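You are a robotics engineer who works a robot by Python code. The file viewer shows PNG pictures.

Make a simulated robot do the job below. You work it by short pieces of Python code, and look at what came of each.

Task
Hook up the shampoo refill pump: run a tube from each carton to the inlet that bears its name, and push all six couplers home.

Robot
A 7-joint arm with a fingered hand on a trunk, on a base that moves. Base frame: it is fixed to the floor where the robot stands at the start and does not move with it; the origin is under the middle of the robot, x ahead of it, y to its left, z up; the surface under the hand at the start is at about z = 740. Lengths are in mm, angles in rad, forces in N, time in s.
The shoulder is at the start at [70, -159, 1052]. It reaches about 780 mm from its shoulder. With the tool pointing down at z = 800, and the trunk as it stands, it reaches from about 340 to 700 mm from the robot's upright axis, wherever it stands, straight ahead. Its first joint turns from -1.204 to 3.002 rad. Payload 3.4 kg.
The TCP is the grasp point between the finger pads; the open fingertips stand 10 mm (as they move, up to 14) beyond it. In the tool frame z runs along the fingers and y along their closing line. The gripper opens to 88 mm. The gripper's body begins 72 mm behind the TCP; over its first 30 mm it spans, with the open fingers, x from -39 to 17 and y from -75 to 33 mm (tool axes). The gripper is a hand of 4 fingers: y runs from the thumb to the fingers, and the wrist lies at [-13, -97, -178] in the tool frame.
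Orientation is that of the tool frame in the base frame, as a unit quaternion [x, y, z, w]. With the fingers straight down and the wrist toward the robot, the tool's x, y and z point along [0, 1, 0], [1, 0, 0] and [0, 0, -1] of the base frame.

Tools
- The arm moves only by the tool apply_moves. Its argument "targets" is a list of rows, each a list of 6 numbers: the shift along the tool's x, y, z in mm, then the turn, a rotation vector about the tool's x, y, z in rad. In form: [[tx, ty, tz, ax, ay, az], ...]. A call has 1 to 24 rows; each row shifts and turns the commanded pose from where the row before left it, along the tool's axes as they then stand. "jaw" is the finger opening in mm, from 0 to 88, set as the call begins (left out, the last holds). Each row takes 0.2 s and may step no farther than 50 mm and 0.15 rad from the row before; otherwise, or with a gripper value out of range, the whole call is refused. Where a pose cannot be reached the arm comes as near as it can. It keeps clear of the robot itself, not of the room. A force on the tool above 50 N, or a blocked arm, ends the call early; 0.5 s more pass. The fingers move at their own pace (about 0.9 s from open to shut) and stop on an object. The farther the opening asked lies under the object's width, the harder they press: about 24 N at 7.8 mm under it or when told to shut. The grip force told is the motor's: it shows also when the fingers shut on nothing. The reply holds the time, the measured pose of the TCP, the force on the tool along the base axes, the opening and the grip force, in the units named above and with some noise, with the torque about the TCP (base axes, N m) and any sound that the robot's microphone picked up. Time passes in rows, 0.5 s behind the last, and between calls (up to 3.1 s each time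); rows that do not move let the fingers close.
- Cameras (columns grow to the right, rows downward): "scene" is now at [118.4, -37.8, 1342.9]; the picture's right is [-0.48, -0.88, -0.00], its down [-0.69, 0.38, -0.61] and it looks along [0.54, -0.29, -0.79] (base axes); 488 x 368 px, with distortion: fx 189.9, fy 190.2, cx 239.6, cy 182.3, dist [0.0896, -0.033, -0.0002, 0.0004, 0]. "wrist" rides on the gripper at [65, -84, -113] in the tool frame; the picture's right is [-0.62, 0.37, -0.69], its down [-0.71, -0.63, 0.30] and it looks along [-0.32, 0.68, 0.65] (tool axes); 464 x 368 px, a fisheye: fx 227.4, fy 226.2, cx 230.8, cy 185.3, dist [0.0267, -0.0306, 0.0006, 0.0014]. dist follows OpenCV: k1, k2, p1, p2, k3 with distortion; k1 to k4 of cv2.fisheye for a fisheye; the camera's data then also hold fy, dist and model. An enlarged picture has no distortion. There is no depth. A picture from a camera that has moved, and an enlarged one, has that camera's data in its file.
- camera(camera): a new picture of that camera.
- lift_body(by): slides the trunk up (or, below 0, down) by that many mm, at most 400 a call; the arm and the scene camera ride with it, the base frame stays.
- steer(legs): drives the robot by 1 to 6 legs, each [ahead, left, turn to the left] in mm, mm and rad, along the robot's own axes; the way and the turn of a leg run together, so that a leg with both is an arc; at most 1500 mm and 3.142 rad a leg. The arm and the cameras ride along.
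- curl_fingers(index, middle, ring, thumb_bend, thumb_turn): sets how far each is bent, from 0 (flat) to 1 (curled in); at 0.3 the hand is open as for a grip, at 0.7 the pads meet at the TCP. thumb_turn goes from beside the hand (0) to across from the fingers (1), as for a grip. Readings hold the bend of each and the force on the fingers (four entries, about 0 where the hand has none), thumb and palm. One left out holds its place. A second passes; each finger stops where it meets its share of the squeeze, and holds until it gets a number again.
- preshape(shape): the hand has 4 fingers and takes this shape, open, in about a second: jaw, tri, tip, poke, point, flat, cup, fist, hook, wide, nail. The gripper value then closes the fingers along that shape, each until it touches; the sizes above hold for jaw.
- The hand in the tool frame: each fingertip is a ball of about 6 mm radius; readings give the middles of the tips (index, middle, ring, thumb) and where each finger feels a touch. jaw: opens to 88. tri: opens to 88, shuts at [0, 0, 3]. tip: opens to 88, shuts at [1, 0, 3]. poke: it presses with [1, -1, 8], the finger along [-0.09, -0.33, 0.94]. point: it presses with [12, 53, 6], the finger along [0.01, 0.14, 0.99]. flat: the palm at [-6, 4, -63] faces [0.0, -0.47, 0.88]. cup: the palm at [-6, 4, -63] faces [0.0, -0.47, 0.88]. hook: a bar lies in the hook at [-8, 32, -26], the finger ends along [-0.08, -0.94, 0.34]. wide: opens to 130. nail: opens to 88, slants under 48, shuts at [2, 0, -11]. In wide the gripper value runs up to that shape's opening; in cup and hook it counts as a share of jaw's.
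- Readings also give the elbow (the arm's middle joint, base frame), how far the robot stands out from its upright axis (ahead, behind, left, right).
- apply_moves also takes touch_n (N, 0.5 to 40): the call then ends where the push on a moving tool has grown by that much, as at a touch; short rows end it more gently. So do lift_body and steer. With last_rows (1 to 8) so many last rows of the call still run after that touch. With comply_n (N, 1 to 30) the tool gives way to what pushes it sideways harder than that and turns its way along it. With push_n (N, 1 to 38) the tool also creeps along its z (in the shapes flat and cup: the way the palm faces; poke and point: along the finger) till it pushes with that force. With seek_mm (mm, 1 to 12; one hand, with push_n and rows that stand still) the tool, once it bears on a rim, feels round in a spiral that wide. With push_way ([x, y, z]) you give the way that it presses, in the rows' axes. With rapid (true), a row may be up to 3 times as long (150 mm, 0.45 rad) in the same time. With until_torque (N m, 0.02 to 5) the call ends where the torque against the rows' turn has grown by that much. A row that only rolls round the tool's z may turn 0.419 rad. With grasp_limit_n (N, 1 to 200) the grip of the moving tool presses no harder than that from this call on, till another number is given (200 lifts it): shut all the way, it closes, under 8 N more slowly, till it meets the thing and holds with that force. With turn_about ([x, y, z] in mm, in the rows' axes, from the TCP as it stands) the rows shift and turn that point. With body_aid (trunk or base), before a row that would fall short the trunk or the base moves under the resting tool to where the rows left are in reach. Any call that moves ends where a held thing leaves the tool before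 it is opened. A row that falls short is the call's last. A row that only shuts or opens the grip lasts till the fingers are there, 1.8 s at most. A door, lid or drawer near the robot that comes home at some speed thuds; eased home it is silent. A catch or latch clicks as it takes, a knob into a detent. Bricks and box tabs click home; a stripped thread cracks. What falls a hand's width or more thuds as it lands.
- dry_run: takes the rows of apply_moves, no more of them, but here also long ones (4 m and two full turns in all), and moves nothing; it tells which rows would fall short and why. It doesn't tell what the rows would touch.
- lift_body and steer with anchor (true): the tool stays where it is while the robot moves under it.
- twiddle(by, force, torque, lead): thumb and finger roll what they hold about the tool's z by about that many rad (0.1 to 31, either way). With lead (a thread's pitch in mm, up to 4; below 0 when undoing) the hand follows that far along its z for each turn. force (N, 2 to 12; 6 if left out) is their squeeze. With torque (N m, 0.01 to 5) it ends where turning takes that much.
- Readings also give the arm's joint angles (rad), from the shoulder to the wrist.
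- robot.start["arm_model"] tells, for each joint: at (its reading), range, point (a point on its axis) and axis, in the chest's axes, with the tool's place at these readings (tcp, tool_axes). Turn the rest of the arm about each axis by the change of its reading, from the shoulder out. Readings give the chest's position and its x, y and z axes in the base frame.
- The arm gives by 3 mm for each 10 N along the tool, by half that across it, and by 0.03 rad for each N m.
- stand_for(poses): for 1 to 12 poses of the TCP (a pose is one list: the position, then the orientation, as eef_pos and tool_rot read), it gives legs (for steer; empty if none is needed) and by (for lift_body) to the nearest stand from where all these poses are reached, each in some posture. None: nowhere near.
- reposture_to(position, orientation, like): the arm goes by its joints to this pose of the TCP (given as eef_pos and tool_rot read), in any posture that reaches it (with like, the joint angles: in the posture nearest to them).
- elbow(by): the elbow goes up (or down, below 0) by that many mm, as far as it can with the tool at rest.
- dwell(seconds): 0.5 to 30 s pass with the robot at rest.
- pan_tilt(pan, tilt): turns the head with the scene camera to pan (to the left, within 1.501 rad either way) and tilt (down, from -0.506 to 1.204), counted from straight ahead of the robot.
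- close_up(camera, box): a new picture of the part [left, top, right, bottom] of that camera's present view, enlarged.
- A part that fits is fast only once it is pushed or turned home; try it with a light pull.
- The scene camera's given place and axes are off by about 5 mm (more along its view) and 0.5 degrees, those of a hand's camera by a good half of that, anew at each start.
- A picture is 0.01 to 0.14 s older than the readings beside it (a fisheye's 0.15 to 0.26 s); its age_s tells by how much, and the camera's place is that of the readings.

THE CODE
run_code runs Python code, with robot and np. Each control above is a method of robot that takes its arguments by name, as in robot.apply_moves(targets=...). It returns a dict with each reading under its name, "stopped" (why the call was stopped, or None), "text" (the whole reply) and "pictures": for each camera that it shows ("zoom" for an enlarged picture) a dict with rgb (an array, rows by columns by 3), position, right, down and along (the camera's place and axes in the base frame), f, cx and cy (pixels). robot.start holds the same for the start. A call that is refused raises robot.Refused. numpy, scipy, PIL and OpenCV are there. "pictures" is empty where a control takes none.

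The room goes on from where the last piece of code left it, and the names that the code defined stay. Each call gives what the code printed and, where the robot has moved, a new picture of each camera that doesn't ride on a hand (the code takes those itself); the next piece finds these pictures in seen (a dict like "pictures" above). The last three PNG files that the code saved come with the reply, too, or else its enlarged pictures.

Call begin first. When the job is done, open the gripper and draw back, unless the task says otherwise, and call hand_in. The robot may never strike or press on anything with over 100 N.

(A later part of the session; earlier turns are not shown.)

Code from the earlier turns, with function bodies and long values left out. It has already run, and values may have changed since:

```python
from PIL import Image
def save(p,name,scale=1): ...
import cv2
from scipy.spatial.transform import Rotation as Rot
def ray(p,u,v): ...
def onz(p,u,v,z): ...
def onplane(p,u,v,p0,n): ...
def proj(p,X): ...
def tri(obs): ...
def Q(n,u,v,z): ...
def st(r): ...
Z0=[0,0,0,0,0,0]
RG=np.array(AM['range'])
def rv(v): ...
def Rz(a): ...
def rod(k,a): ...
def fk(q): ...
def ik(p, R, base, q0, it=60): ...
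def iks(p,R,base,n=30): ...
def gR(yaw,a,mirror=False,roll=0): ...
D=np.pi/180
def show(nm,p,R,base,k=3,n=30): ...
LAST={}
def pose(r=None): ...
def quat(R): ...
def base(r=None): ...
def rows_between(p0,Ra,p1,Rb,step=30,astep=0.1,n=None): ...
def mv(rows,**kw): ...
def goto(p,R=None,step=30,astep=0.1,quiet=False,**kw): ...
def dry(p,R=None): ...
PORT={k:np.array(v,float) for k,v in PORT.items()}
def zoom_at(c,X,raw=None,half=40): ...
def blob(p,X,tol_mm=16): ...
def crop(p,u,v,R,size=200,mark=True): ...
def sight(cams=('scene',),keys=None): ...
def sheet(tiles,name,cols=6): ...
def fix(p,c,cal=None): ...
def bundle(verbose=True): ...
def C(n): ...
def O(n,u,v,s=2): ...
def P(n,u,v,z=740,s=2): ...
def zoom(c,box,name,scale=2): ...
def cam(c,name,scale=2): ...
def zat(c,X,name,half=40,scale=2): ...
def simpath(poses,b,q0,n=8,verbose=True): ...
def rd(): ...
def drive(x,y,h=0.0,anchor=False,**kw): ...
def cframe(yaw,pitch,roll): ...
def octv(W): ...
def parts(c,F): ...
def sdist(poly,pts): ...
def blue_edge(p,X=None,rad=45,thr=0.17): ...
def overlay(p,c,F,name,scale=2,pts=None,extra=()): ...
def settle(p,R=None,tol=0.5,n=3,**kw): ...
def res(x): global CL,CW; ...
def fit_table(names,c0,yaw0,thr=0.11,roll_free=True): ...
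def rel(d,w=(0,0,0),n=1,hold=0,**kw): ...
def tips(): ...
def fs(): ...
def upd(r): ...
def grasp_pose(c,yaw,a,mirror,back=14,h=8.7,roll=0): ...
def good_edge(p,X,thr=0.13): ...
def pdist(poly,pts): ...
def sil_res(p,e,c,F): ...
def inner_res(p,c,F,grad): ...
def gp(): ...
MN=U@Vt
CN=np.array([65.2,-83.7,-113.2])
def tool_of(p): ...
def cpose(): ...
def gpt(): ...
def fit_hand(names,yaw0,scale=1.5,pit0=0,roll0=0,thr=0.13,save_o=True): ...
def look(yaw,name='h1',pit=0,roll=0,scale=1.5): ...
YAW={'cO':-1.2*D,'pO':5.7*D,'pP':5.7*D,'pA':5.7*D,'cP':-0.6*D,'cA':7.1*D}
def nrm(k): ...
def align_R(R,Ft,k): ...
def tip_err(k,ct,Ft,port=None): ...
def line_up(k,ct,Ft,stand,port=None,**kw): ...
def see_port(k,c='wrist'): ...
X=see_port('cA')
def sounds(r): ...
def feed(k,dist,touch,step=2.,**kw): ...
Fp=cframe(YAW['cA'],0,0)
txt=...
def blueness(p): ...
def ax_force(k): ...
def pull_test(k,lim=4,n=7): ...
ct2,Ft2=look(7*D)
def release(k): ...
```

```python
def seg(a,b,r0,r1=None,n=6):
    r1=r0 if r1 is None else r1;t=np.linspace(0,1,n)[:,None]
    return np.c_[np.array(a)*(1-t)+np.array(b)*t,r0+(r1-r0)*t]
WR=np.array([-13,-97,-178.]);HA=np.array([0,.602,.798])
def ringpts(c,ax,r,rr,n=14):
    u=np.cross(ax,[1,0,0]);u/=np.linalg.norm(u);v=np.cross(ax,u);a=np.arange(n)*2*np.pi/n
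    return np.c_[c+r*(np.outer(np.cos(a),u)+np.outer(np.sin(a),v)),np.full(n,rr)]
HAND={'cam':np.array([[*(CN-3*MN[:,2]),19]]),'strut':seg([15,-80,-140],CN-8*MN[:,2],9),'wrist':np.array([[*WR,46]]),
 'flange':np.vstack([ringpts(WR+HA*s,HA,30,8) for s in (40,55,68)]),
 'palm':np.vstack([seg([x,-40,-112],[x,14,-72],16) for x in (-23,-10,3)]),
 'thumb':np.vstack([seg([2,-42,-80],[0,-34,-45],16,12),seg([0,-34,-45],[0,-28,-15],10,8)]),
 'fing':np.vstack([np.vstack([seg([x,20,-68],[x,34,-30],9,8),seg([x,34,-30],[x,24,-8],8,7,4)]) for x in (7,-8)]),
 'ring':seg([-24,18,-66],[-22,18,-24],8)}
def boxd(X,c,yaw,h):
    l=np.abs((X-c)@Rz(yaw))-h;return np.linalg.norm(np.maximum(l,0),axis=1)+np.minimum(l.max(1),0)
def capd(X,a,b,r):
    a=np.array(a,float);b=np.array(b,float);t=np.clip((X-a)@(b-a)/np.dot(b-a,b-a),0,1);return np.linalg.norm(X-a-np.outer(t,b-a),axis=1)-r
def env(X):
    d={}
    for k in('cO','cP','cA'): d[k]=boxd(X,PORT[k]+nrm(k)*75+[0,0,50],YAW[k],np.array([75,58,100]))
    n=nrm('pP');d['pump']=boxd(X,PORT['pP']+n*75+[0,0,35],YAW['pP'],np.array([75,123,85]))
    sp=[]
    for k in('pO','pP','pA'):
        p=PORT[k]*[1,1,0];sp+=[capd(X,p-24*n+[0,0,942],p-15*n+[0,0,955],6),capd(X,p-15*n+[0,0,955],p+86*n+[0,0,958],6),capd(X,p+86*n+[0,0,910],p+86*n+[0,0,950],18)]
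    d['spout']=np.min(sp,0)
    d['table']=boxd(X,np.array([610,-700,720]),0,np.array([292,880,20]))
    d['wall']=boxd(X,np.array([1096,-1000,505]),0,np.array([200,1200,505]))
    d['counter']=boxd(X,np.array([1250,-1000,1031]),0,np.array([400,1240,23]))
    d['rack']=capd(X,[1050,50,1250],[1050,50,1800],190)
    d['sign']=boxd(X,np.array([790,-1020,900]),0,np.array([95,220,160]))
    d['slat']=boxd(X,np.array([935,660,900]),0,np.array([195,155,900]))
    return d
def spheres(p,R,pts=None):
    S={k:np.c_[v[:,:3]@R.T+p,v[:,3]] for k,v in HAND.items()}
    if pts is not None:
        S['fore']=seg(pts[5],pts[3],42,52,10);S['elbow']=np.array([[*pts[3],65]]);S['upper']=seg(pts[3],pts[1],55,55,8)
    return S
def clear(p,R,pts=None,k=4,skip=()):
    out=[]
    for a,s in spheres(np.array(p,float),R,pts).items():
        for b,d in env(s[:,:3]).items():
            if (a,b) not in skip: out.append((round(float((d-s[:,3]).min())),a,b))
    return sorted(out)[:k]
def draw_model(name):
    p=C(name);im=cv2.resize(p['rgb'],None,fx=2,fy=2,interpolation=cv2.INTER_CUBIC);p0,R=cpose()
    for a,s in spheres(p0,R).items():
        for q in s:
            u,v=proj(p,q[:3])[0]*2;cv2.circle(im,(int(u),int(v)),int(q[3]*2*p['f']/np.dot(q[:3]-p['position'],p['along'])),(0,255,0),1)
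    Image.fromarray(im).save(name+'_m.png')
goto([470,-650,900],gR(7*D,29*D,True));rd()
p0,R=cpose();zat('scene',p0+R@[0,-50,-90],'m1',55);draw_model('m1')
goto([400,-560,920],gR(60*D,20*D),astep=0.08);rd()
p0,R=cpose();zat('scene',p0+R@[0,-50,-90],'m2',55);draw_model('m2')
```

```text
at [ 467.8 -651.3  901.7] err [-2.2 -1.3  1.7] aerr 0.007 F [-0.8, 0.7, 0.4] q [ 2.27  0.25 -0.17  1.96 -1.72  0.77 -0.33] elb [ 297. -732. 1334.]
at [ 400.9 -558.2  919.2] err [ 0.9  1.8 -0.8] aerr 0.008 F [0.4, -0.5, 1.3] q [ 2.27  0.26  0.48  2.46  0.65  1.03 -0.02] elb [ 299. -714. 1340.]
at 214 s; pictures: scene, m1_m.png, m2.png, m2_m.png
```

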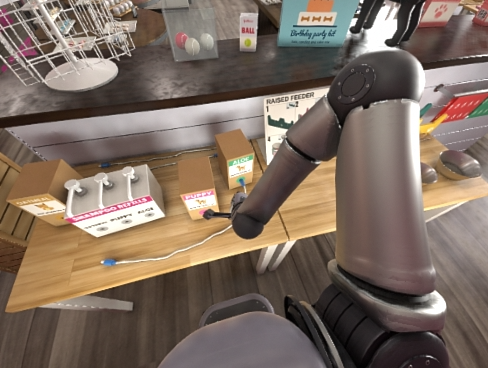

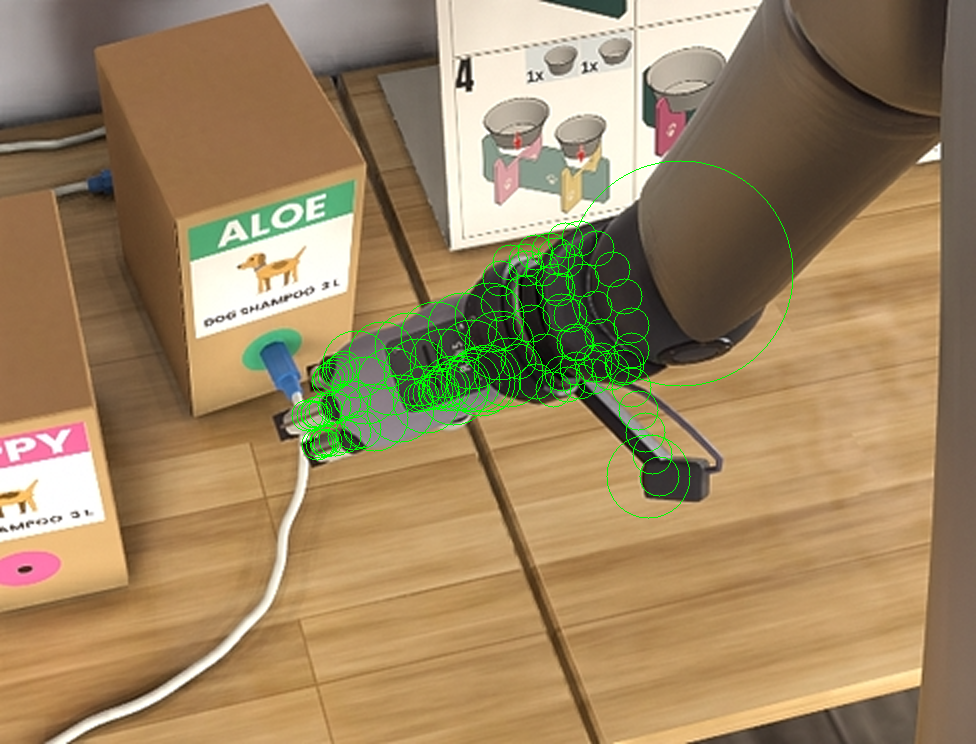

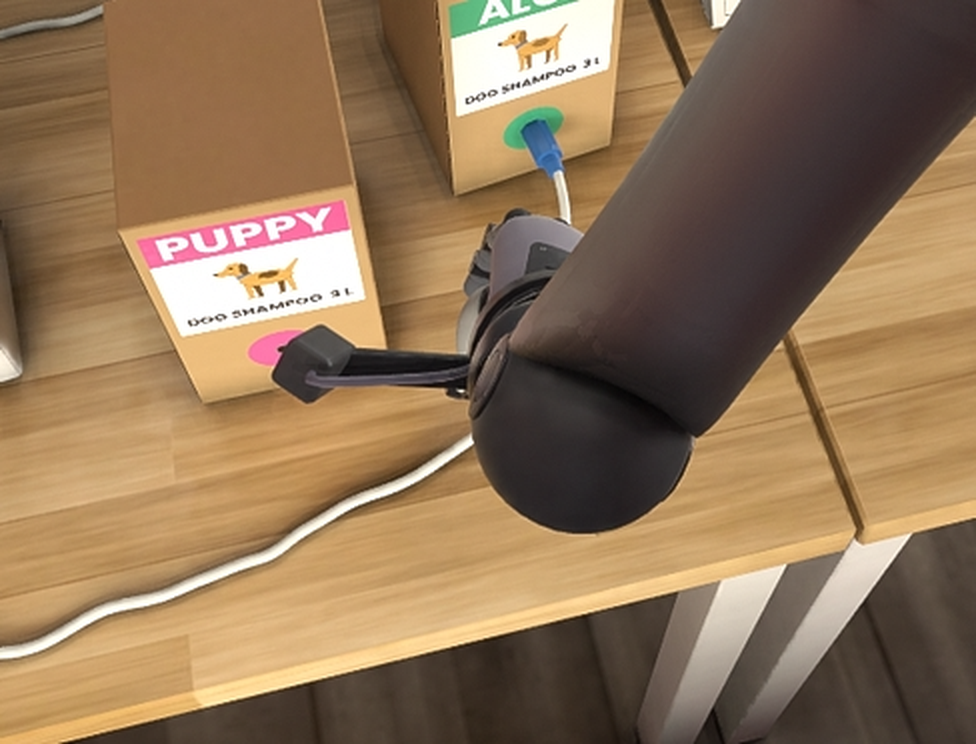

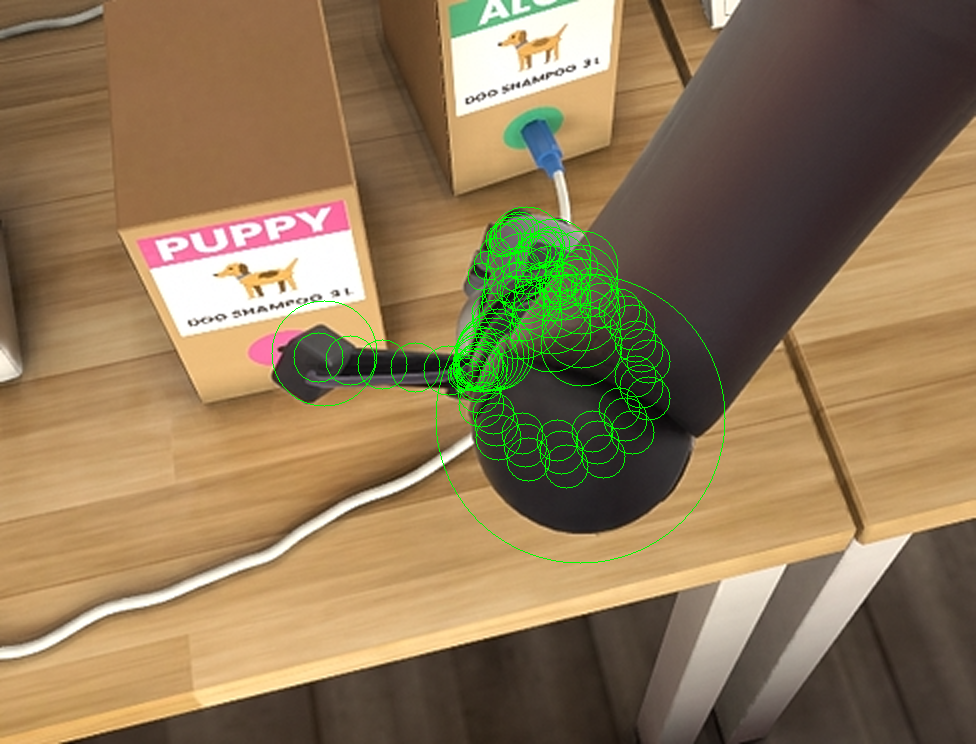

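```python
HAND['cam']=np.array([[*(CN-13*MN[:,2]),19],[*(CN-27*MN[:,2]),8]]);HAND['strut']=seg([15,-70,-130],CN-18*MN[:,2],9);HAND['wrist'][0,3]=39
HAND['flange']=np.vstack([ringpts(WR+HA*s,HA,30,8) for s in (45,62,80)])
def ins_pose(k,a,mirror,roll,back=15,stand=0):
    R=gR(YAW[k],a,mirror,roll);return PORT[k]-(back+stand)*nrm(k)-R@[0,-1,3],R
for k in ('pA','pP','pO','cP','cO'):
  for a in (24,29):
    print(k,a,[(ro,clear(*ins_pose(k,a*D,False,ro*D),k=1,skip=[('fing','pump'),('fing',k),('thumb','pump'),('thumb',k)])[0]) for ro in (-20,-10,0,10,15,20,25)])
print(ins_pose('pA',29*D,False,15*D)[1]@CN)
```

```text
pA 24 [(-20, (-16, 'cam', 'pump')), (-10, (-14, 'cam', 'pump')), (0, (-1, 'strut', 'spout')), (10, (-8, 'cam', 'spout')), (15, (4, 'cam', 'spout')), (20, (12, 'cam', 'spout')), (25, (-2, 'cam', 'spout'))]
pA 29 [(-20, (-4, 'cam', 'pump')), (-10, (-3, 'cam', 'pump')), (0, (-8, 'cam', 'spout')), (10, (-10, 'cam', 'spout')), (15, (4, 'cam', 'spout')), (20, (12, 'cam', 'spout')), (25, (-2, 'cam', 'spout'))]
pP 24 [(-20, (-7, 'cam', 'pump')), (-10, (-14, 'cam', 'pump')), (0, (-1, 'strut', 'spout')), (10, (-8, 'cam', 'spout')), (15, (4, 'cam', 'spout')), (20, (12, 'cam', 'spout')), (25, (-2, 'cam', 'spout'))]
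pP 29 [(-20, (0, 'cam', 'pump')), (-10, (-4, 'cam', 'pump')), (0, (-8, 'cam', 'spout')), (10, (-9, 'cam', 'spout')), (15, (4, 'cam', 'spout')), (20, (12, 'cam', 'spout')), (25, (-2, 'cam', 'spout'))]
pO 24 [(-20, (27, 'palm', 'pump')), (-10, (27, 'palm', 'pump')), (0, (27, 'palm', 'pump')), (10, (23, 'cam', 'pump')), (15, (23, 'cam', 'pump')), (20, (12, 'cam', 'spout')), (25, (-2, 'cam', 'spout'))]
pO 29 [(-20, (33, 'palm', 'pump')), (-10, (33, 'palm', 'pump')), (0, (33, 'palm', 'pump')), (10, (26, 'cam', 'pump')), (15, (26, 'cam', 'pump')), (20, (12, 'cam', 'spout')), (25, (-2, 'cam', 'spout'))]
cP 24 [(-20, (27, 'palm', 'cP')), (-10, (27, 'palm', 'cP')), (0, (15, 'cam', 'cP')), (10, (-9, 'cam', 'cP')), (15, (-8, 'cam', 'cP')), (20, (-4, 'cam', 'cP')), (25, (-1, 'cam', 'cP'))]
cP 29 [(-20, (33, 'palm', 'cP')), (-10, (33, 'palm', 'cP')), (0, (18, 'cam', 'cP')), (10, (-1, 'cam', 'cP')), (15, (0, 'cam', 'cP')), (20, (2, 'cam', 'cP')), (25, (4, 'cam', 'cP'))]
cO 24 [(-20, (27, 'palm', 'cO')), (-10, (27, 'palm', 'cO')), (0, (15, 'cam', 'cO')), (10, (-9, 'cam', 'cO')), (15, (-8, 'cam', 'cO')), (20, (-4, 'cam', 'cO')), (25, (-1, 'cam', 'cO'))]
cO 29 [(-20, (33, 'palm', 'cO')), (-10, (33, 'palm', 'cO')), (0, (18, 'cam', 'cO')), (10, (-1, 'cam', 'cO')), (15, (0, 'cam', 'cO')), (20, (2, 'cam', 'cO')), (25, (4, 'cam', 'cO'))]
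[ -2.538  47.022 147.829]
at 214 s; pictures: none, as the robot has not moved
```

```python
def simpath(poses,b,q0,n=8):
    q=np.array(q0,float);p0,Ra=fk(q)[:2];p0=Rz(b[2])@p0+[b[0],b[1],b[3]];Ra=Rz(b[2])@Ra
    for p,R in poses:
        p=np.array(p,float);w=Rot.from_matrix(Ra.T@R).as_rotvec();worst=0;mm=9;m6=9;cl=(999,)
        for i in range(1,n+1):
            pi,Ri=p0+(p-p0)*i/n,Ra@rv(w*i/n)
            q,e,pts=ik(pi,Ri,b,q);worst=max(worst,e);mm=min(mm,np.minimum(q-RG[:,0],RG[:,1]-q).min());m6=min(m6,abs(q[5]))
            cl=min(cl,clear(pi,Ri,pts,1,skip=[(a,'table') for a in('fing','thumb','ring')])[0])
        print('  e%.3f m%.2f q6min%.2f'%(worst,mm,m6),q.round(2),'elb',pts[3].round(),'wr',pts[5].round(),cl)
        p0,Ra=p,R
    return q
c=P('s2',172,484,749);v=c-P('s2',222,488,749);yaw=np.arctan2(v[1],v[0]);print(c,yaw/D)
pg,Rg=grasp_pose(c,yaw,24*D,False,16)
for b in [(0,-100,0,1180),(-50,-150,0,1180),(-100,-150,0,1180),(-50,-200,0,1180),(-80,-80,0,1180)]:
    print(b);simpath([(pg+[0,0,60],Rg),(pg,Rg),(pg+[0,0,45],Rg),ins_pose('pA',28*D,False,19*D,stand=65),ins_pose('pA',28*D,False,19*D)],b,LAST['joint angles'])
```

```text
[399.951 -92.764 749.   ] 71.92389776686818
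(0, -100, 0, 1180)
  e0.000 m0.08 q6min1.05 [1.82 0.14 0.43 2.19 0.22 1.1  0.09] elb [ 346. -284. 1225.] wr [ 277. -159.  969.] (51, 'fing', 'spout')
  e0.000 m0.34 q6min1.11 [1.62 0.1  0.39 2.01 0.14 1.11 0.12] elb [ 350. -275. 1169.] wr [ 277. -159.  909.] (52, 'palm', 'table')
  e0.000 m0.37 q6min1.11 [1.77 0.13 0.42 2.15 0.2  1.11 0.1 ] elb [ 348. -282. 1211.] wr [ 277. -159.  954.] (57, 'palm', 'table')
  e0.000 m0.36 q6min1.04 [1.77 0.59 0.51 2.04 0.71 1.04 0.45] elb [ 310. -401. 1205.] wr [ 343. -232.  967.] (43, 'cam', 'spout')
  e0.001 m0.50 q6min0.92 [1.76 0.5  0.56 1.8  0.88 0.92 0.28] elb [ 323. -378. 1203.] wr [ 407. -225.  967.] (7, 'fing', 'pump')
(-50, -150, 0, 1180)
  e0.000 m0.11 q6min0.95 [ 1.82  0.03  0.52  1.96  0.4   0.95 -0.01] elb [ 297. -301. 1225.] wr [ 277. -159.  969.] (75, 'fing', 'pump')
  e0.000 m0.39 q6min0.95 [ 1.62 -0.01  0.48  1.79  0.31  0.95  0.02] elb [ 300. -292. 1170.] wr [ 277. -159.  909.] (52, 'palm', 'table')
  e0.000 m0.40 q6min0.96 [ 1.77  0.02  0.51  1.92  0.37  0.96 -0.  ] elb [ 299. -299. 1211.] wr [ 277. -159.  954.] (57, 'palm', 'table')
  e0.000 m0.47 q6min0.99 [1.72 0.41 0.62 1.83 0.9  1.01 0.35] elb [ 283. -405. 1197.] wr [ 343. -232.  967.] (43, 'cam', 'spout')
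  e0.001 m0.72 q6min0.92 [1.67 0.33 0.66 1.54 1.07 0.92 0.13] elb [ 290. -383. 1186.] wr [ 407. -225.  967.] (7, 'fing', 'pump')
(-100, -150, 0, 1180)
  e0.000 m0.13 q6min0.79 [ 1.81  0.03  0.51  1.79  0.44  0.79 -0.09] elb [ 247. -303. 1223.] wr [ 277. -159.  969.] (75, 'fing', 'pump')
  e0.000 m0.40 q6min0.80 [ 1.61  0.    0.48  1.62  0.35  0.8  -0.06] elb [ 250. -296. 1167.] wr [ 277. -159.  909.] (52, 'palm', 'table')
  e0.000 m0.41 q6min0.80 [ 1.76  0.03  0.51  1.75  0.42  0.8  -0.08] elb [ 249. -302. 1209.] wr [ 277. -159.  954.] (57, 'palm', 'table')
  e0.000 m0.47 q6min0.83 [1.71 0.34 0.62 1.62 1.04 0.91 0.19] elb [ 239. -386. 1195.] wr [ 343. -232.  967.] (43, 'cam', 'spout')
  e0.001 m0.65 q6min0.84 [ 1.62  0.25  0.67  1.27  1.24  0.84 -0.09] elb [ 246. -361. 1172.] wr [ 407. -225.  967.] (7, 'fing', 'pump')
(-50, -200, 0, 1180)
  e0.000 m0.12 q6min0.95 [ 1.79 -0.1   0.59  1.86  0.54  0.95 -0.06] elb [ 295. -314. 1218.] wr [ 277. -159.  969.] (75, 'fing', 'pump')
  e0.000 m0.26 q6min0.95 [ 1.6  -0.14  0.52  1.68  0.45  0.95 -0.02] elb [ 295. -304. 1164.] wr [ 277. -159.  909.] (52, 'palm', 'table')
  e0.000 m0.26 q6min0.95 [ 1.74 -0.11  0.57  1.82  0.52  0.95 -0.05] elb [ 296. -311. 1204.] wr [ 277. -159.  954.] (57, 'palm', 'table')
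  e0.000 m0.34 q6min0.99 [1.67 0.29 0.7  1.77 0.98 1.07 0.36] elb [ 294. -420. 1187.] wr [ 343. -232.  967.] (43, 'cam', 'spout')
  e0.001 m0.63 q6min0.99 [1.63 0.23 0.74 1.48 1.12 0.99 0.13] elb [ 297. -402. 1175.] wr [ 407. -225.  967.] (7, 'fing', 'pump')
(-80, -80, 0, 1180)
  e0.000 m0.11 q6min0.83 [ 1.85  0.22  0.42  1.96  0.22  0.83 -0.02] elb [ 261. -289. 1232.] wr [ 277. -159.  969.] (75, 'fing', 'pump')
  e0.000 m0.57 q6min0.83 [1.65 0.2  0.41 1.78 0.13 0.84 0.02] elb [ 267. -281. 1176.] wr [ 277. -159.  909.] (52, 'palm', 'table')
  e0.000 m0.59 q6min0.83 [ 1.8   0.22  0.42  1.92  0.19  0.83 -0.01] elb [ 264. -287. 1218.] wr [ 277. -159.  954.] (57, 'palm', 'table')
  e0.000 m0.59 q6min0.82 [1.79 0.51 0.49 1.74 0.9  0.82 0.23] elb [ 240. -362. 1210.] wr [ 343. -232.  967.] (43, 'cam', 'spout')
  e0.000 m0.80 q6min0.73 [ 1.71  0.4   0.54  1.43  1.15  0.73 -0.02] elb [ 254. -333. 1193.] wr [ 407. -225.  967.] (7, 'fing', 'pump')
at 214 s; pictures: none, as the robot has not moved
```

```python
drive(-60,-130)
robot.pan_tilt(pan=-0.1,tilt=0.95)
def hover(c,yaw,a,mirror,h=45,roll=0):
    pg,Rg=grasp_pose(c,yaw,a,mirror,16,roll=roll);goto(pg+[0,0,h],Rg,step=25,astep=0.08);rd()
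    zat('wrist',c-15*cframe(yaw,0,0)[:,0],'g1',60,1);return fit_table(['g1'],c,yaw)
def lower(c,yaw,a,mirror,back=16,roll=0):
    pg,Rg=grasp_pose(c,yaw,a,mirror,back,roll=roll);p0,R=cpose()
    mv(rows_between(p0,R,pg+[0,0,14],Rg,step=10,astep=0.05));rd()
    e=cpose()[0]-pg-[0,0,14]
    r=rel(np.array([0,0,-17])-e*[.7,.7,1],n=5,touch_n=1.5);print(r['stopped']);rd();fs()
    return check(c,yaw)
def ctips():
    p0,R=cpose();return np.array(LAST['fingertips'])@R.T+p0
def check(c,yaw):
    zat('wrist',c-18*cframe(yaw,0,0)[:,0],'g2',60,1);c2,yaw2=fit_table(['g2'],c,yaw)
    print(((ctips()-c2)@cframe(yaw2,0,0))[[0,1,3]].round(1));return c2,yaw2
c,yaw=hover(c,yaw,24*D,False)
c2,yaw2=lower(c,yaw,24*D,False)
```

```text
base [ -60.3   -130.7     -0.008 1181.8  ] tcp [339.2, -193.1, 919.4]
at [ 397.4 -108.5  795.4] err [ 1.8  0.9 -1. ] aerr 0.007 F [-0.5, 1.1, 0.4] q [ 1.78  0.05  0.48  1.91  0.33  0.91 -0.  ] elb [ 287. -292. 1216.]
fit c [399.7 -98.8 748.7] yaw/roll deg [70.  48.9] median|r| 0.14
stopped in row 5: the force on the tool changed by as much as was asked; the commanded pose now lies on the row's line, as far along as the tool got
tcp [394.3, -118.3, 753.0] F [-0.14, 0.05, 0.76] open 34.6 grip 0.0 ff [0.0, 0.5, 0.0, 0.1, 0.0, 0.0] tips [[6.3, 23.7, 4.3], [-7.1, 23.8, 3.5], [-21.0, -5.8, -47.9], [0.3, -25.3, 3.1]] touch [None, [-11.7, 23.0, 10.0], None, None]
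fit c [399.5 -99.9 748.7] yaw/roll deg [70.5  2.5] median|r| 0.11
[[-11.3 -24.2   2.8]
 [-23.8 -24.2  -1.9]
 [-16.7  24.8   1.6]]
at 225 s; pictures: scene, g1_o.png, g2.png, g2_o.png
```

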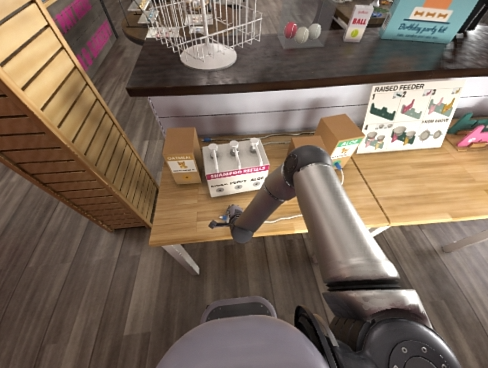

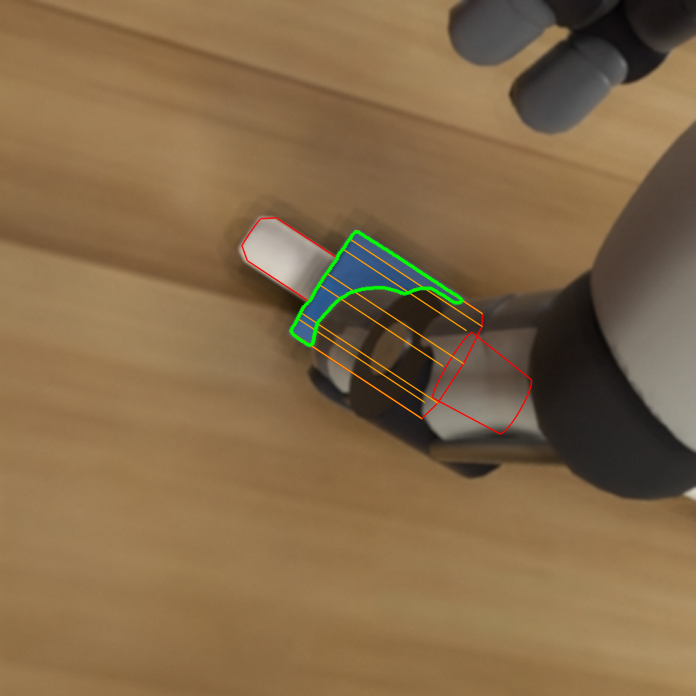

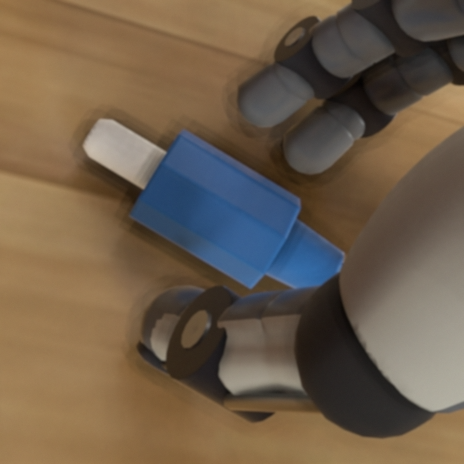

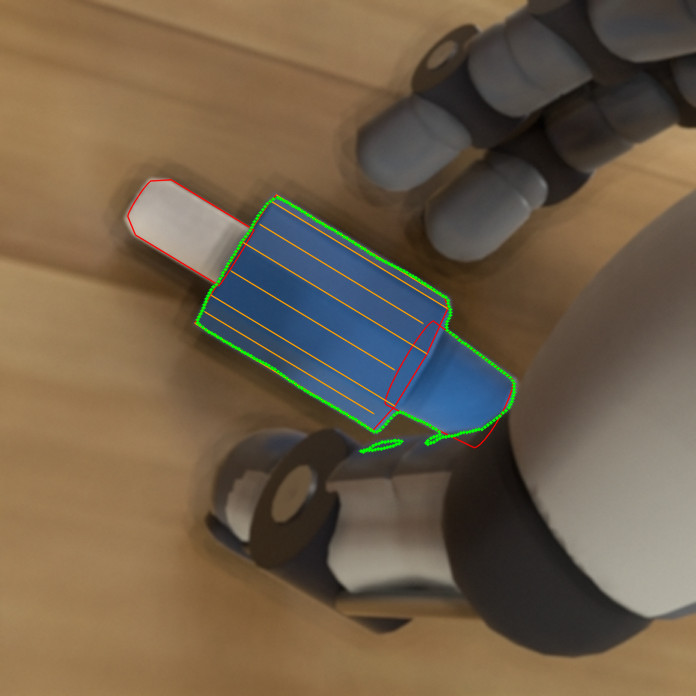

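```python
def close_lift(c2,yaw2,shift=(0,0,0),lim=18):
    F0=cframe(yaw2,0,0)
    if np.any(shift): rel(F0@np.array(shift,float));rd();print(((ctips()-c2)@F0)[[0,1,3]].round(1),LAST['finger forces'])
    mv([Z0]*6,jaw=0,grasp_limit_n=lim);rd();fs();print(((ctips()-c2)@F0)[[0,1,3]].round(1))
    r=rel([0,0,12],n=3);print(r['stopped']);upd(robot.dwell(seconds=2))
    return look(yaw2)
ct,Ft=close_lift(c2,yaw2,(2,0,-0.3))
```

```text
[[ -9.2 -25.5   2.9]
 [-21.8 -25.4  -1.8]
 [-14.6  23.6   1.7]] [0.1, 1.5, 0.1, 0.0, 0.0, 0.0]
tcp [395.7, -115.1, 754.9] F [0.05, 1.15, 1.67] open 8.5 grip 18.5 ff [12.0, 6.0, 0.1, 0.0, 18.4, 0.0] tips [[5.0, 9.4, 4.3], [-8.2, 11.1, 3.5], [-21.5, -3.3, -55.0], [-2.3, -14.0, 3.3]] touch [[4.7, 6.5, 4.1], [-8.6, 8.2, 2.5], None, [-1.0, -11.3, 3.4]]
[[ -9.1  -8.8   3.1]
 [-21.5 -10.4  -1.6]
 [-16.   14.7   1.1]]
None
tcp [394.4, -114.7, 764.4] F [0.01, -0.13, -0.26] open 6.1 grip 18.5 ff [9.7, 8.5, 0.0, 0.1, 18.2, 0.1] tips [[9.9, 7.3, 4.3], [-5.7, 13.3, 3.2], [-21.5, -3.3, -55.0], [-2.2, -13.3, 2.7]] touch [[6.9, 4.7, 5.6], [-7.3, 9.4, 2.9], None, [-1.1, -9.6, 2.8]]
face [ 395.2 -100.1  758.2] tip [397.2 -86.5 755.7] yaw/pitch/roll [ 81.6 -10.4   1.5] grip in coupler [-14.1  -0.1   0.3] med 0.05 n 127
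in tool [11.2 -4.4 11.4] [ 0.805 -0.198  0.559]
at 232 s; pictures: scene, h1.png, h1_o.png
```

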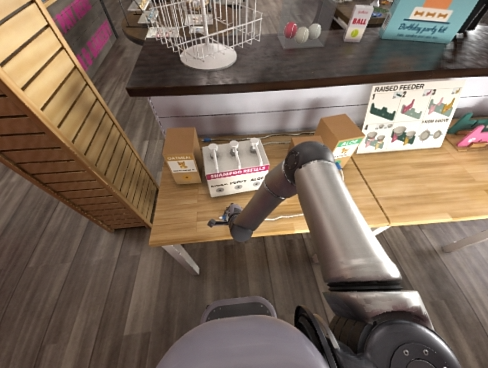

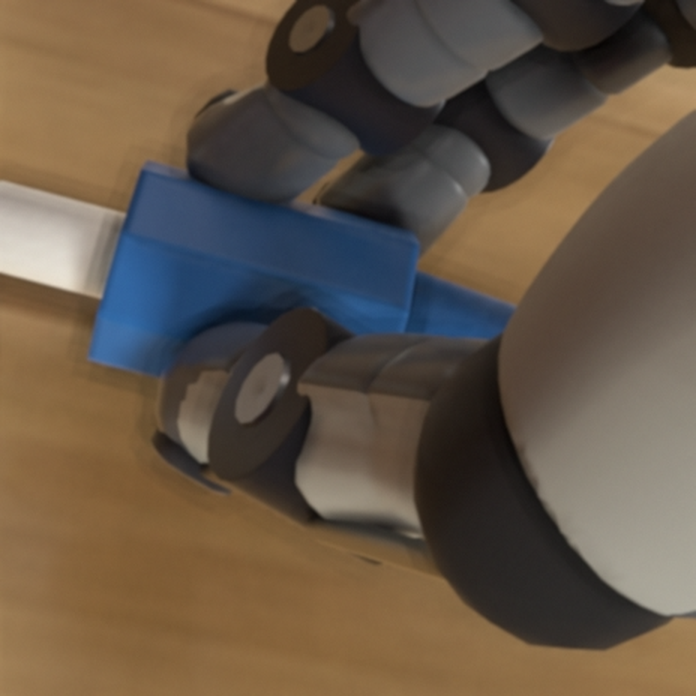

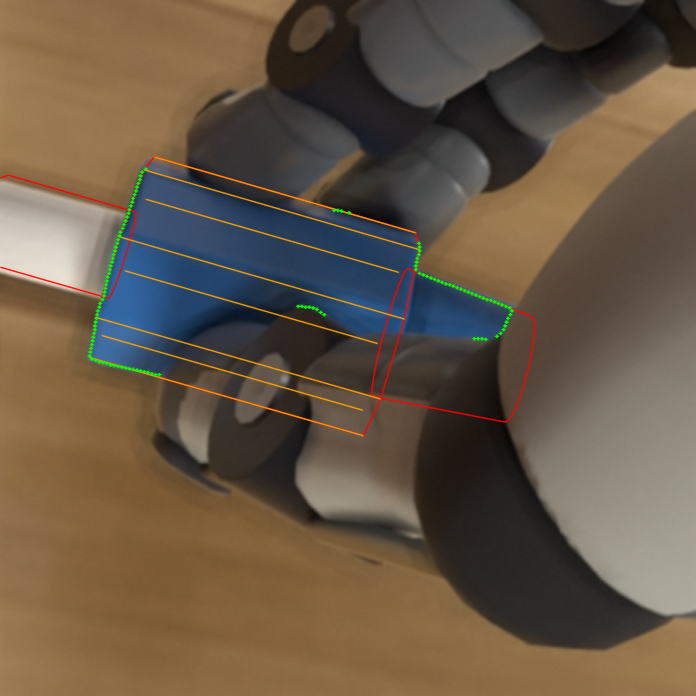

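```python
for a in (10,14,18,22,34):
    print(a,[(ro,clear(*ins_pose('pA',a*D,False,ro*D),k=1,skip=[('fing','pump'),('thumb','pump')])[0]) for ro in (16,19,22)],clear(*ins_pose('cP',a*D,False,-10*D),k=2))
upd(robot.dwell(seconds=5))
def look(yaw,name='h1',pit=0,roll=0,scale=1.5):
    rd();fs();p0,R=cpose();mir=(R[:,0]@cframe(yaw,0,0)[:,0])<0
    zat('wrist',p0+R@gpt()+(-8 if mir else 5)*cframe(yaw,0,0)[:,0],name,45 if mir else 56,scale)
    ct,Ft=fit_hand([name],yaw,scale=scale,pit0=pit,roll0=roll);print('in tool',ct.round(1),Ft[:,0]);return ct,Ft
ct,Ft=look(80*D,pit=-0.1)
```

```text
10 [(16, (-7, 'flange', 'spout')), (19, (-6, 'flange', 'spout')), (22, (-9, 'flange', 'spout'))] [(3, 'fing', 'cP'), (9, 'palm', 'cP')]
14 [(16, (2, 'flange', 'spout')), (19, (-2, 'flange', 'spout')), (22, (-4, 'flange', 'spout'))] [(4, 'fing', 'cP'), (11, 'thumb', 'cP')]
18 [(16, (6, 'cam', 'spout')), (19, (6, 'flange', 'spout')), (22, (5, 'flange', 'spout'))] [(5, 'fing', 'cP'), (13, 'thumb', 'cP')]
22 [(16, (6, 'cam', 'spout')), (19, (15, 'cam', 'spout')), (22, (7, 'cam', 'spout'))] [(6, 'fing', 'cP'), (14, 'thumb', 'cP')]
34 [(16, (7, 'cam', 'spout')), (19, (16, 'cam', 'spout')), (22, (9, 'cam', 'spout'))] [(8, 'fing', 'cP'), (17, 'thumb', 'cP')]
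tcp [394.4, -114.7, 764.5] F [0.01, 0.15, -0.24] open 8.0 grip 12.7 ff [7.2, 5.1, 0.0, 0.1, 13.1, 0.0] tips [[7.5, 7.8, 4.9], [-7.2, 10.5, 2.9], [-21.5, -3.3, -55.0], [-0.8, -14.0, 2.3]] touch [[6.6, 4.9, 6.4], [-6.4, 8.2, 1.6], None, [-1.1, -10.2, 2.9]]
face [ 396.  -100.9  757.4] tip [399.8 -87.8 754.3] yaw/pitch/roll [ 74.1 -12.7  11.3] grip in coupler [-13.9   0.2   0.6] med 0.06 n 134
in tool [10.4 -3.3 11.9] [ 0.798 -0.07   0.598]
at 238 s; pictures: scene, h1.png, h1_o.png
```

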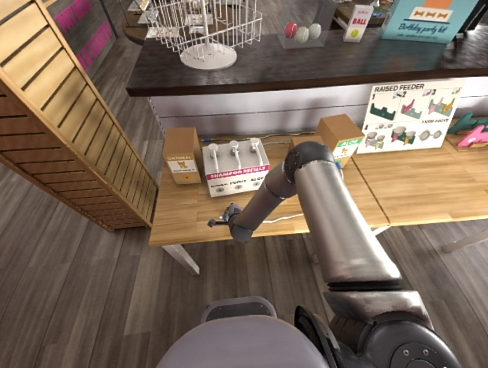

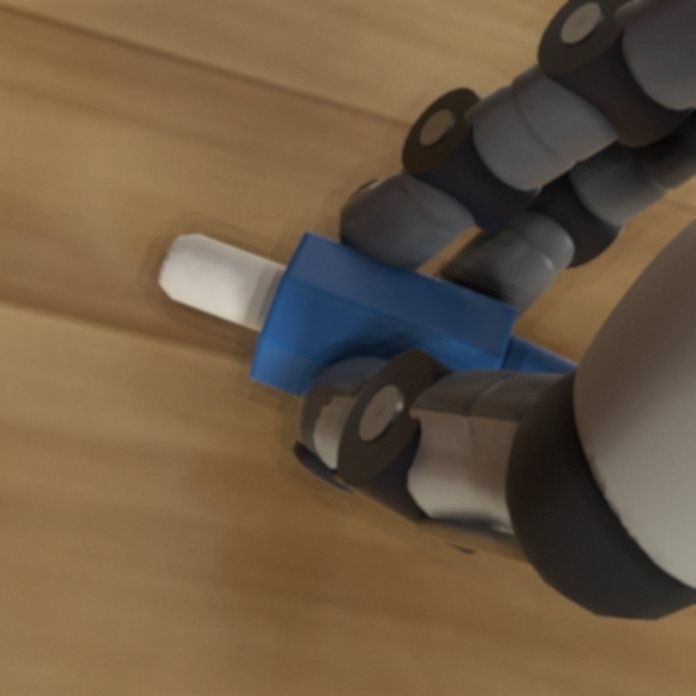

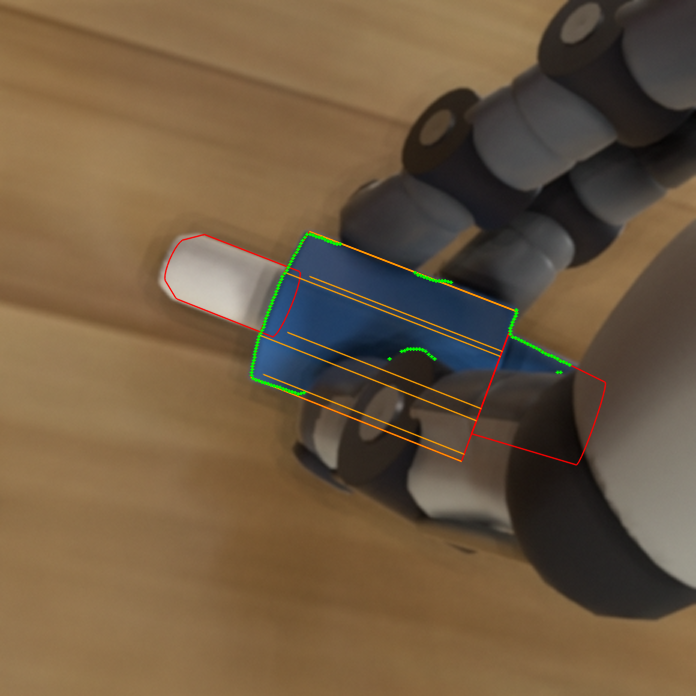

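```python
r=rel([0,0,-11],n=4,touch_n=1.5);print(r['stopped']);mv([Z0]*4,jaw=36);rd();fs()
c2,yaw2=check(c2,yaw2)
rel([0,0,10],n=2);rd()
c2,yaw2=lower(c2,yaw2,19*D,False,back=15)
```

```text
stopped in row 4: the force on the tool changed by as much as was asked; the commanded pose now lies on the row's line, as far along as the tool got
tcp [394.5, -114.9, 757.4] F [0.18, -0.12, -0.31] open 34.9 grip 0.1 ff [0.1, 0.1, 0.0, 0.0, 0.1, 0.0] tips [[8.6, 24.0, 2.6], [-7.3, 23.9, 2.9], [-20.6, -6.0, -47.0], [-0.5, -26.0, 2.5]] touch None
fit c [ 395.1 -100.9  748.7] yaw/roll deg [79.4  2.3] median|r| 0.15
[[ -9.1 -25.7  10.5]
 [-23.3 -23.2   3.8]
 [ -9.1  25.    7. ]]
stopped in row 5: the force on the tool changed by as much as was asked; the commanded pose now lies on the row's line, as far along as the tool got
tcp [393.9, -117.0, 752.6] F [-0.05, 0.36, 0.6] open 34.9 grip 0.1 ff [0.0, 0.5, 0.0, 0.0, 0.0, 0.0] tips [[8.6, 24.0, 2.6], [-7.3, 23.9, 2.9], [-20.6, -6.0, -47.0], [-0.5, -26.0, 2.5]] touch [None, [-11.0, 22.6, 9.7], None, None]
fit c [395.9 -99.8 748.7] yaw/roll deg [79.5  0.8] median|r| 0.11
[[ -8.3 -26.    4.5]
 [-23.3 -25.8  -0.9]
 [-16.9  24.1   1.7]]
at 247 s; pictures: scene, g2.png, g2_o.png
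```

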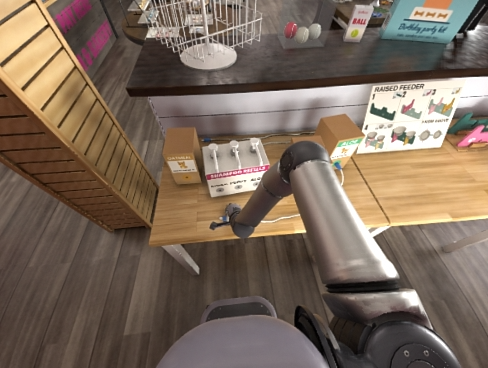

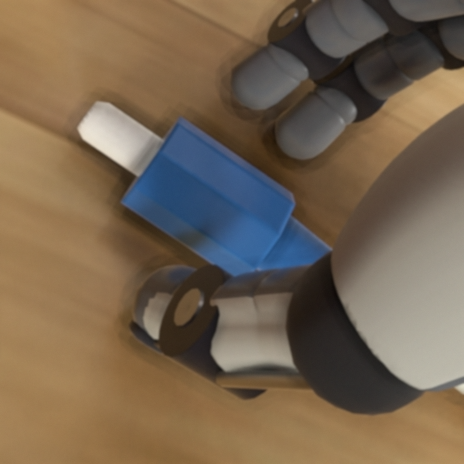

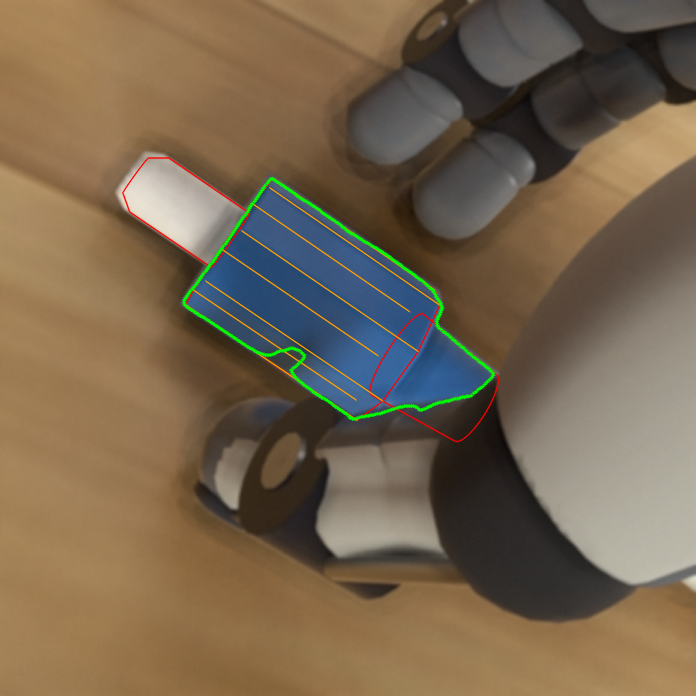

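```python
ct,Ft=close_lift(c2,yaw2,(1.2,0.5,-1.2),lim=14)
upd(robot.dwell(seconds=5));ct,Ft=look(yaw2,'h2')
```

```text
[[ -7.  -26.6   4.1]
 [-21.  -26.6  -2.4]
 [-15.5  23.4   1. ]] [0.0, 2.6, 0.0, 0.1, 0.0, 0.1]
tcp [395.2, -116.3, 752.7] F [0.26, -0.09, 0.95] open 12.8 grip 10.4 ff [5.6, 5.4, 0.0, 0.0, 9.9, 0.0] tips [[7.8, 11.0, 4.2], [-7.5, 12.2, 3.4], [-21.3, -3.8, -54.7], [-1.1, -13.3, 1.4]] touch [[7.5, 8.7, 3.2], [-7.7, 9.4, 4.0], None, [0.6, -8.9, 1.8]]
[[ -6.5 -13.8   2.9]
 [-21.3 -15.   -1.3]
 [-15.8  10.5   2.6]]
None
tcp [393.5, -115.4, 764.9] F [0.19, -0.18, -0.27] open 11.7 grip 9.4 ff [5.8, 3.9, 0.0, 0.0, 9.8, 0.0] tips [[7.8, 12.4, 3.8], [-7.0, 13.2, 3.2], [-21.3, -3.8, -54.7], [-0.5, -13.2, 2.6]] touch [[7.5, 7.6, 3.2], [-6.6, 8.6, 3.3], None, [0.3, -8.7, 3.7]]
face [396.7 -98.7 760.4] tip [399.5 -85.  759.9] yaw/pitch/roll [78.4 -2.2  2.2] grip in coupler [-14.3  -0.   -0.4] med 0.12 n 98
in tool [13.4  0.1  7.8] [0.933 0.017 0.36 ]
tcp [393.5, -115.4, 764.9] F [0.21, 0.1, -0.05] open 11.7 grip 10.1 ff [5.4, 4.6, 0.0, 0.0, 9.9, 0.1] tips [[7.8, 12.4, 3.8], [-7.0, 13.2, 3.2], [-21.3, -3.8, -54.7], [-1.2, -12.9, 3.5]] touch [[6.9, 8.5, 2.7], [-7.0, 9.0, 3.4], None, [-0.6, -8.8, 2.9]]
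face [396.5 -99.1 760.1] tip [399.  -85.3 759.6] yaw/pitch/roll [79.5 -2.2  1.3] grip in coupler [-14.1   0.   -0.7] med 0.11 n 91
in tool [13.  -0.   7.9] [ 0.932 -0.002  0.361]
at 260 s; pictures: scene, h1_o.png, h2.png, h2_o.png
```

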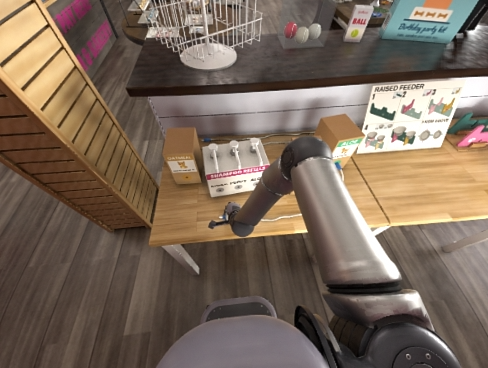

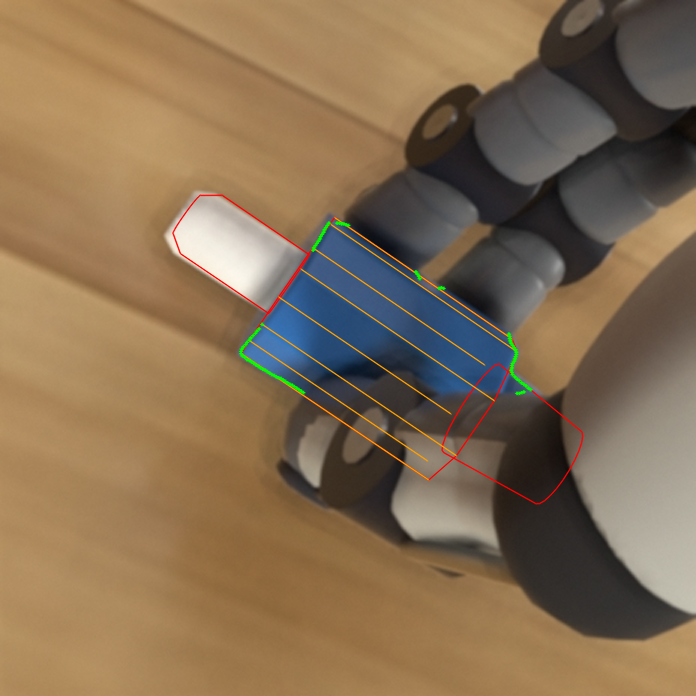

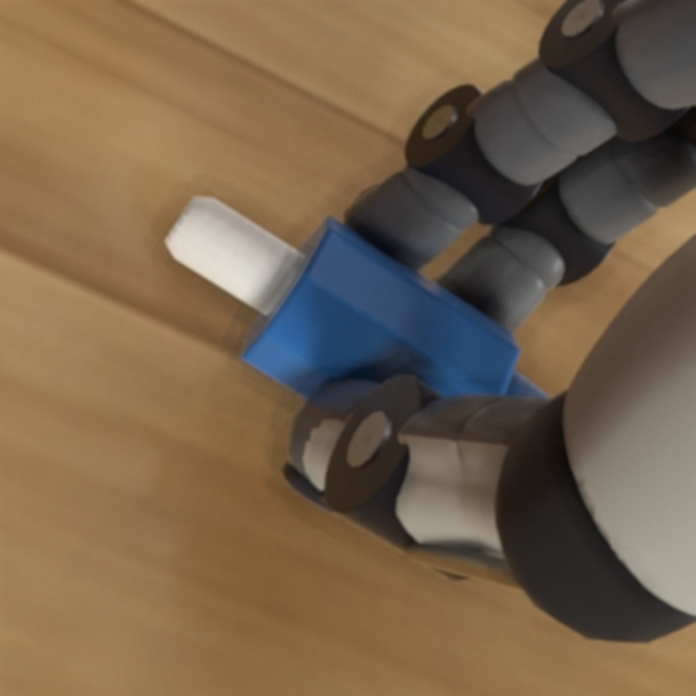

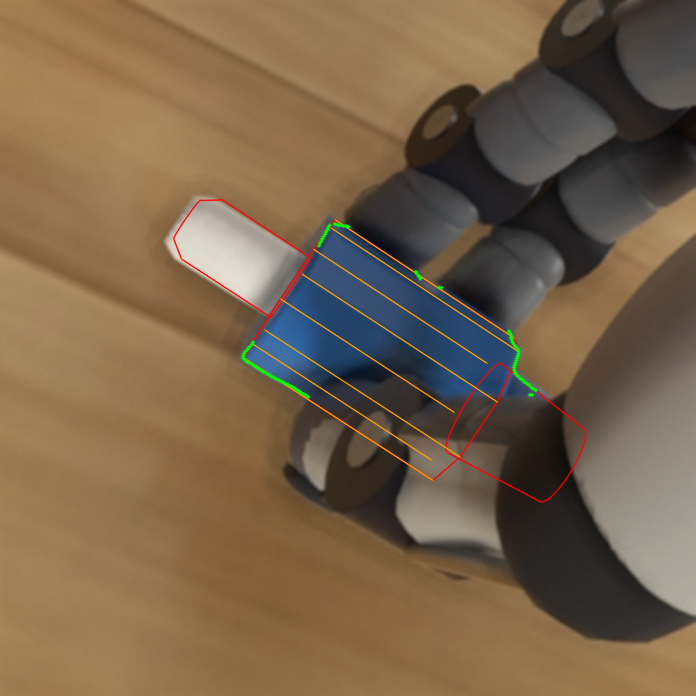

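```python
goto(pose()[0]+[0,0,25],step=10)
goto([415,-190,792],gR(45*D,20*D,False,8*D),step=15,astep=0.07)
p,R=ins_pose('pA',21*D,False,19*D,stand=65);goto(p,R,step=15,astep=0.07)
ct,Ft=look(YAW['pA'],roll=19*D)
X=see_port('pA');tip_err('pA',ct,Ft,X)
```

```text
at [ 395.4 -117.   788.3] err [ 1.9 -1.6 -1.6] aerr 0.002 F [-0.3, 0.3, 0.3] q [ 1.81  0.02  0.42  1.9   0.3   0.82 -0.07] elb [ 286. -284. 1224.]
at [ 415.4 -189.6  792.5] err [0.4 0.4 0.5] aerr 0.003 F [0.2, 0.4, 0.2] q [1.84 0.14 0.44 1.88 0.73 0.84 0.04] elb [ 285. -316. 1230.]
at [ 440.9 -263.7  792.3] err [-0.5  0.9 -0.7] aerr 0.003 F [-0.2, -0.6, 0.0] q [1.82 0.32 0.48 1.75 1.15 0.82 0.16] elb [ 274. -364. 1222.]
tcp [441.0, -263.7, 792.5] F [0.07, -0.54, -0.49] open 12.5 grip 10.2 ff [5.1, 4.5, 0.1, 0.0, 9.6, 0.0] tips [[8.6, 11.5, 2.8], [-7.0, 13.2, 3.2], [-21.3, -3.8, -54.7], [-0.7, -12.6, 1.9]] touch [[7.4, 8.3, 3.7], [-6.5, 9.0, 3.1], None, [-1.6, -9.2, 1.4]]
face [ 454.6 -260.1  792.9] tip [ 468.5 -258.4  793.9] yaw/pitch/roll [ 7.1  4.2 26.7] grip in coupler [-14.2   0.1  -0.1] med 0.05 n 83
in tool [13.6 -0.7  6.7] [ 0.953 -0.048  0.3  ]
port seen [ 521.9 -254.5  789.7] vs [ 521.9 -254.7  790.6] area 31
tip - port (along,left,up) [-53.6   1.4   4.2] axis yaw 1.4 pitch 4.2
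at 267 s; pictures: scene, h1.png, h1_o.png, t.png
```

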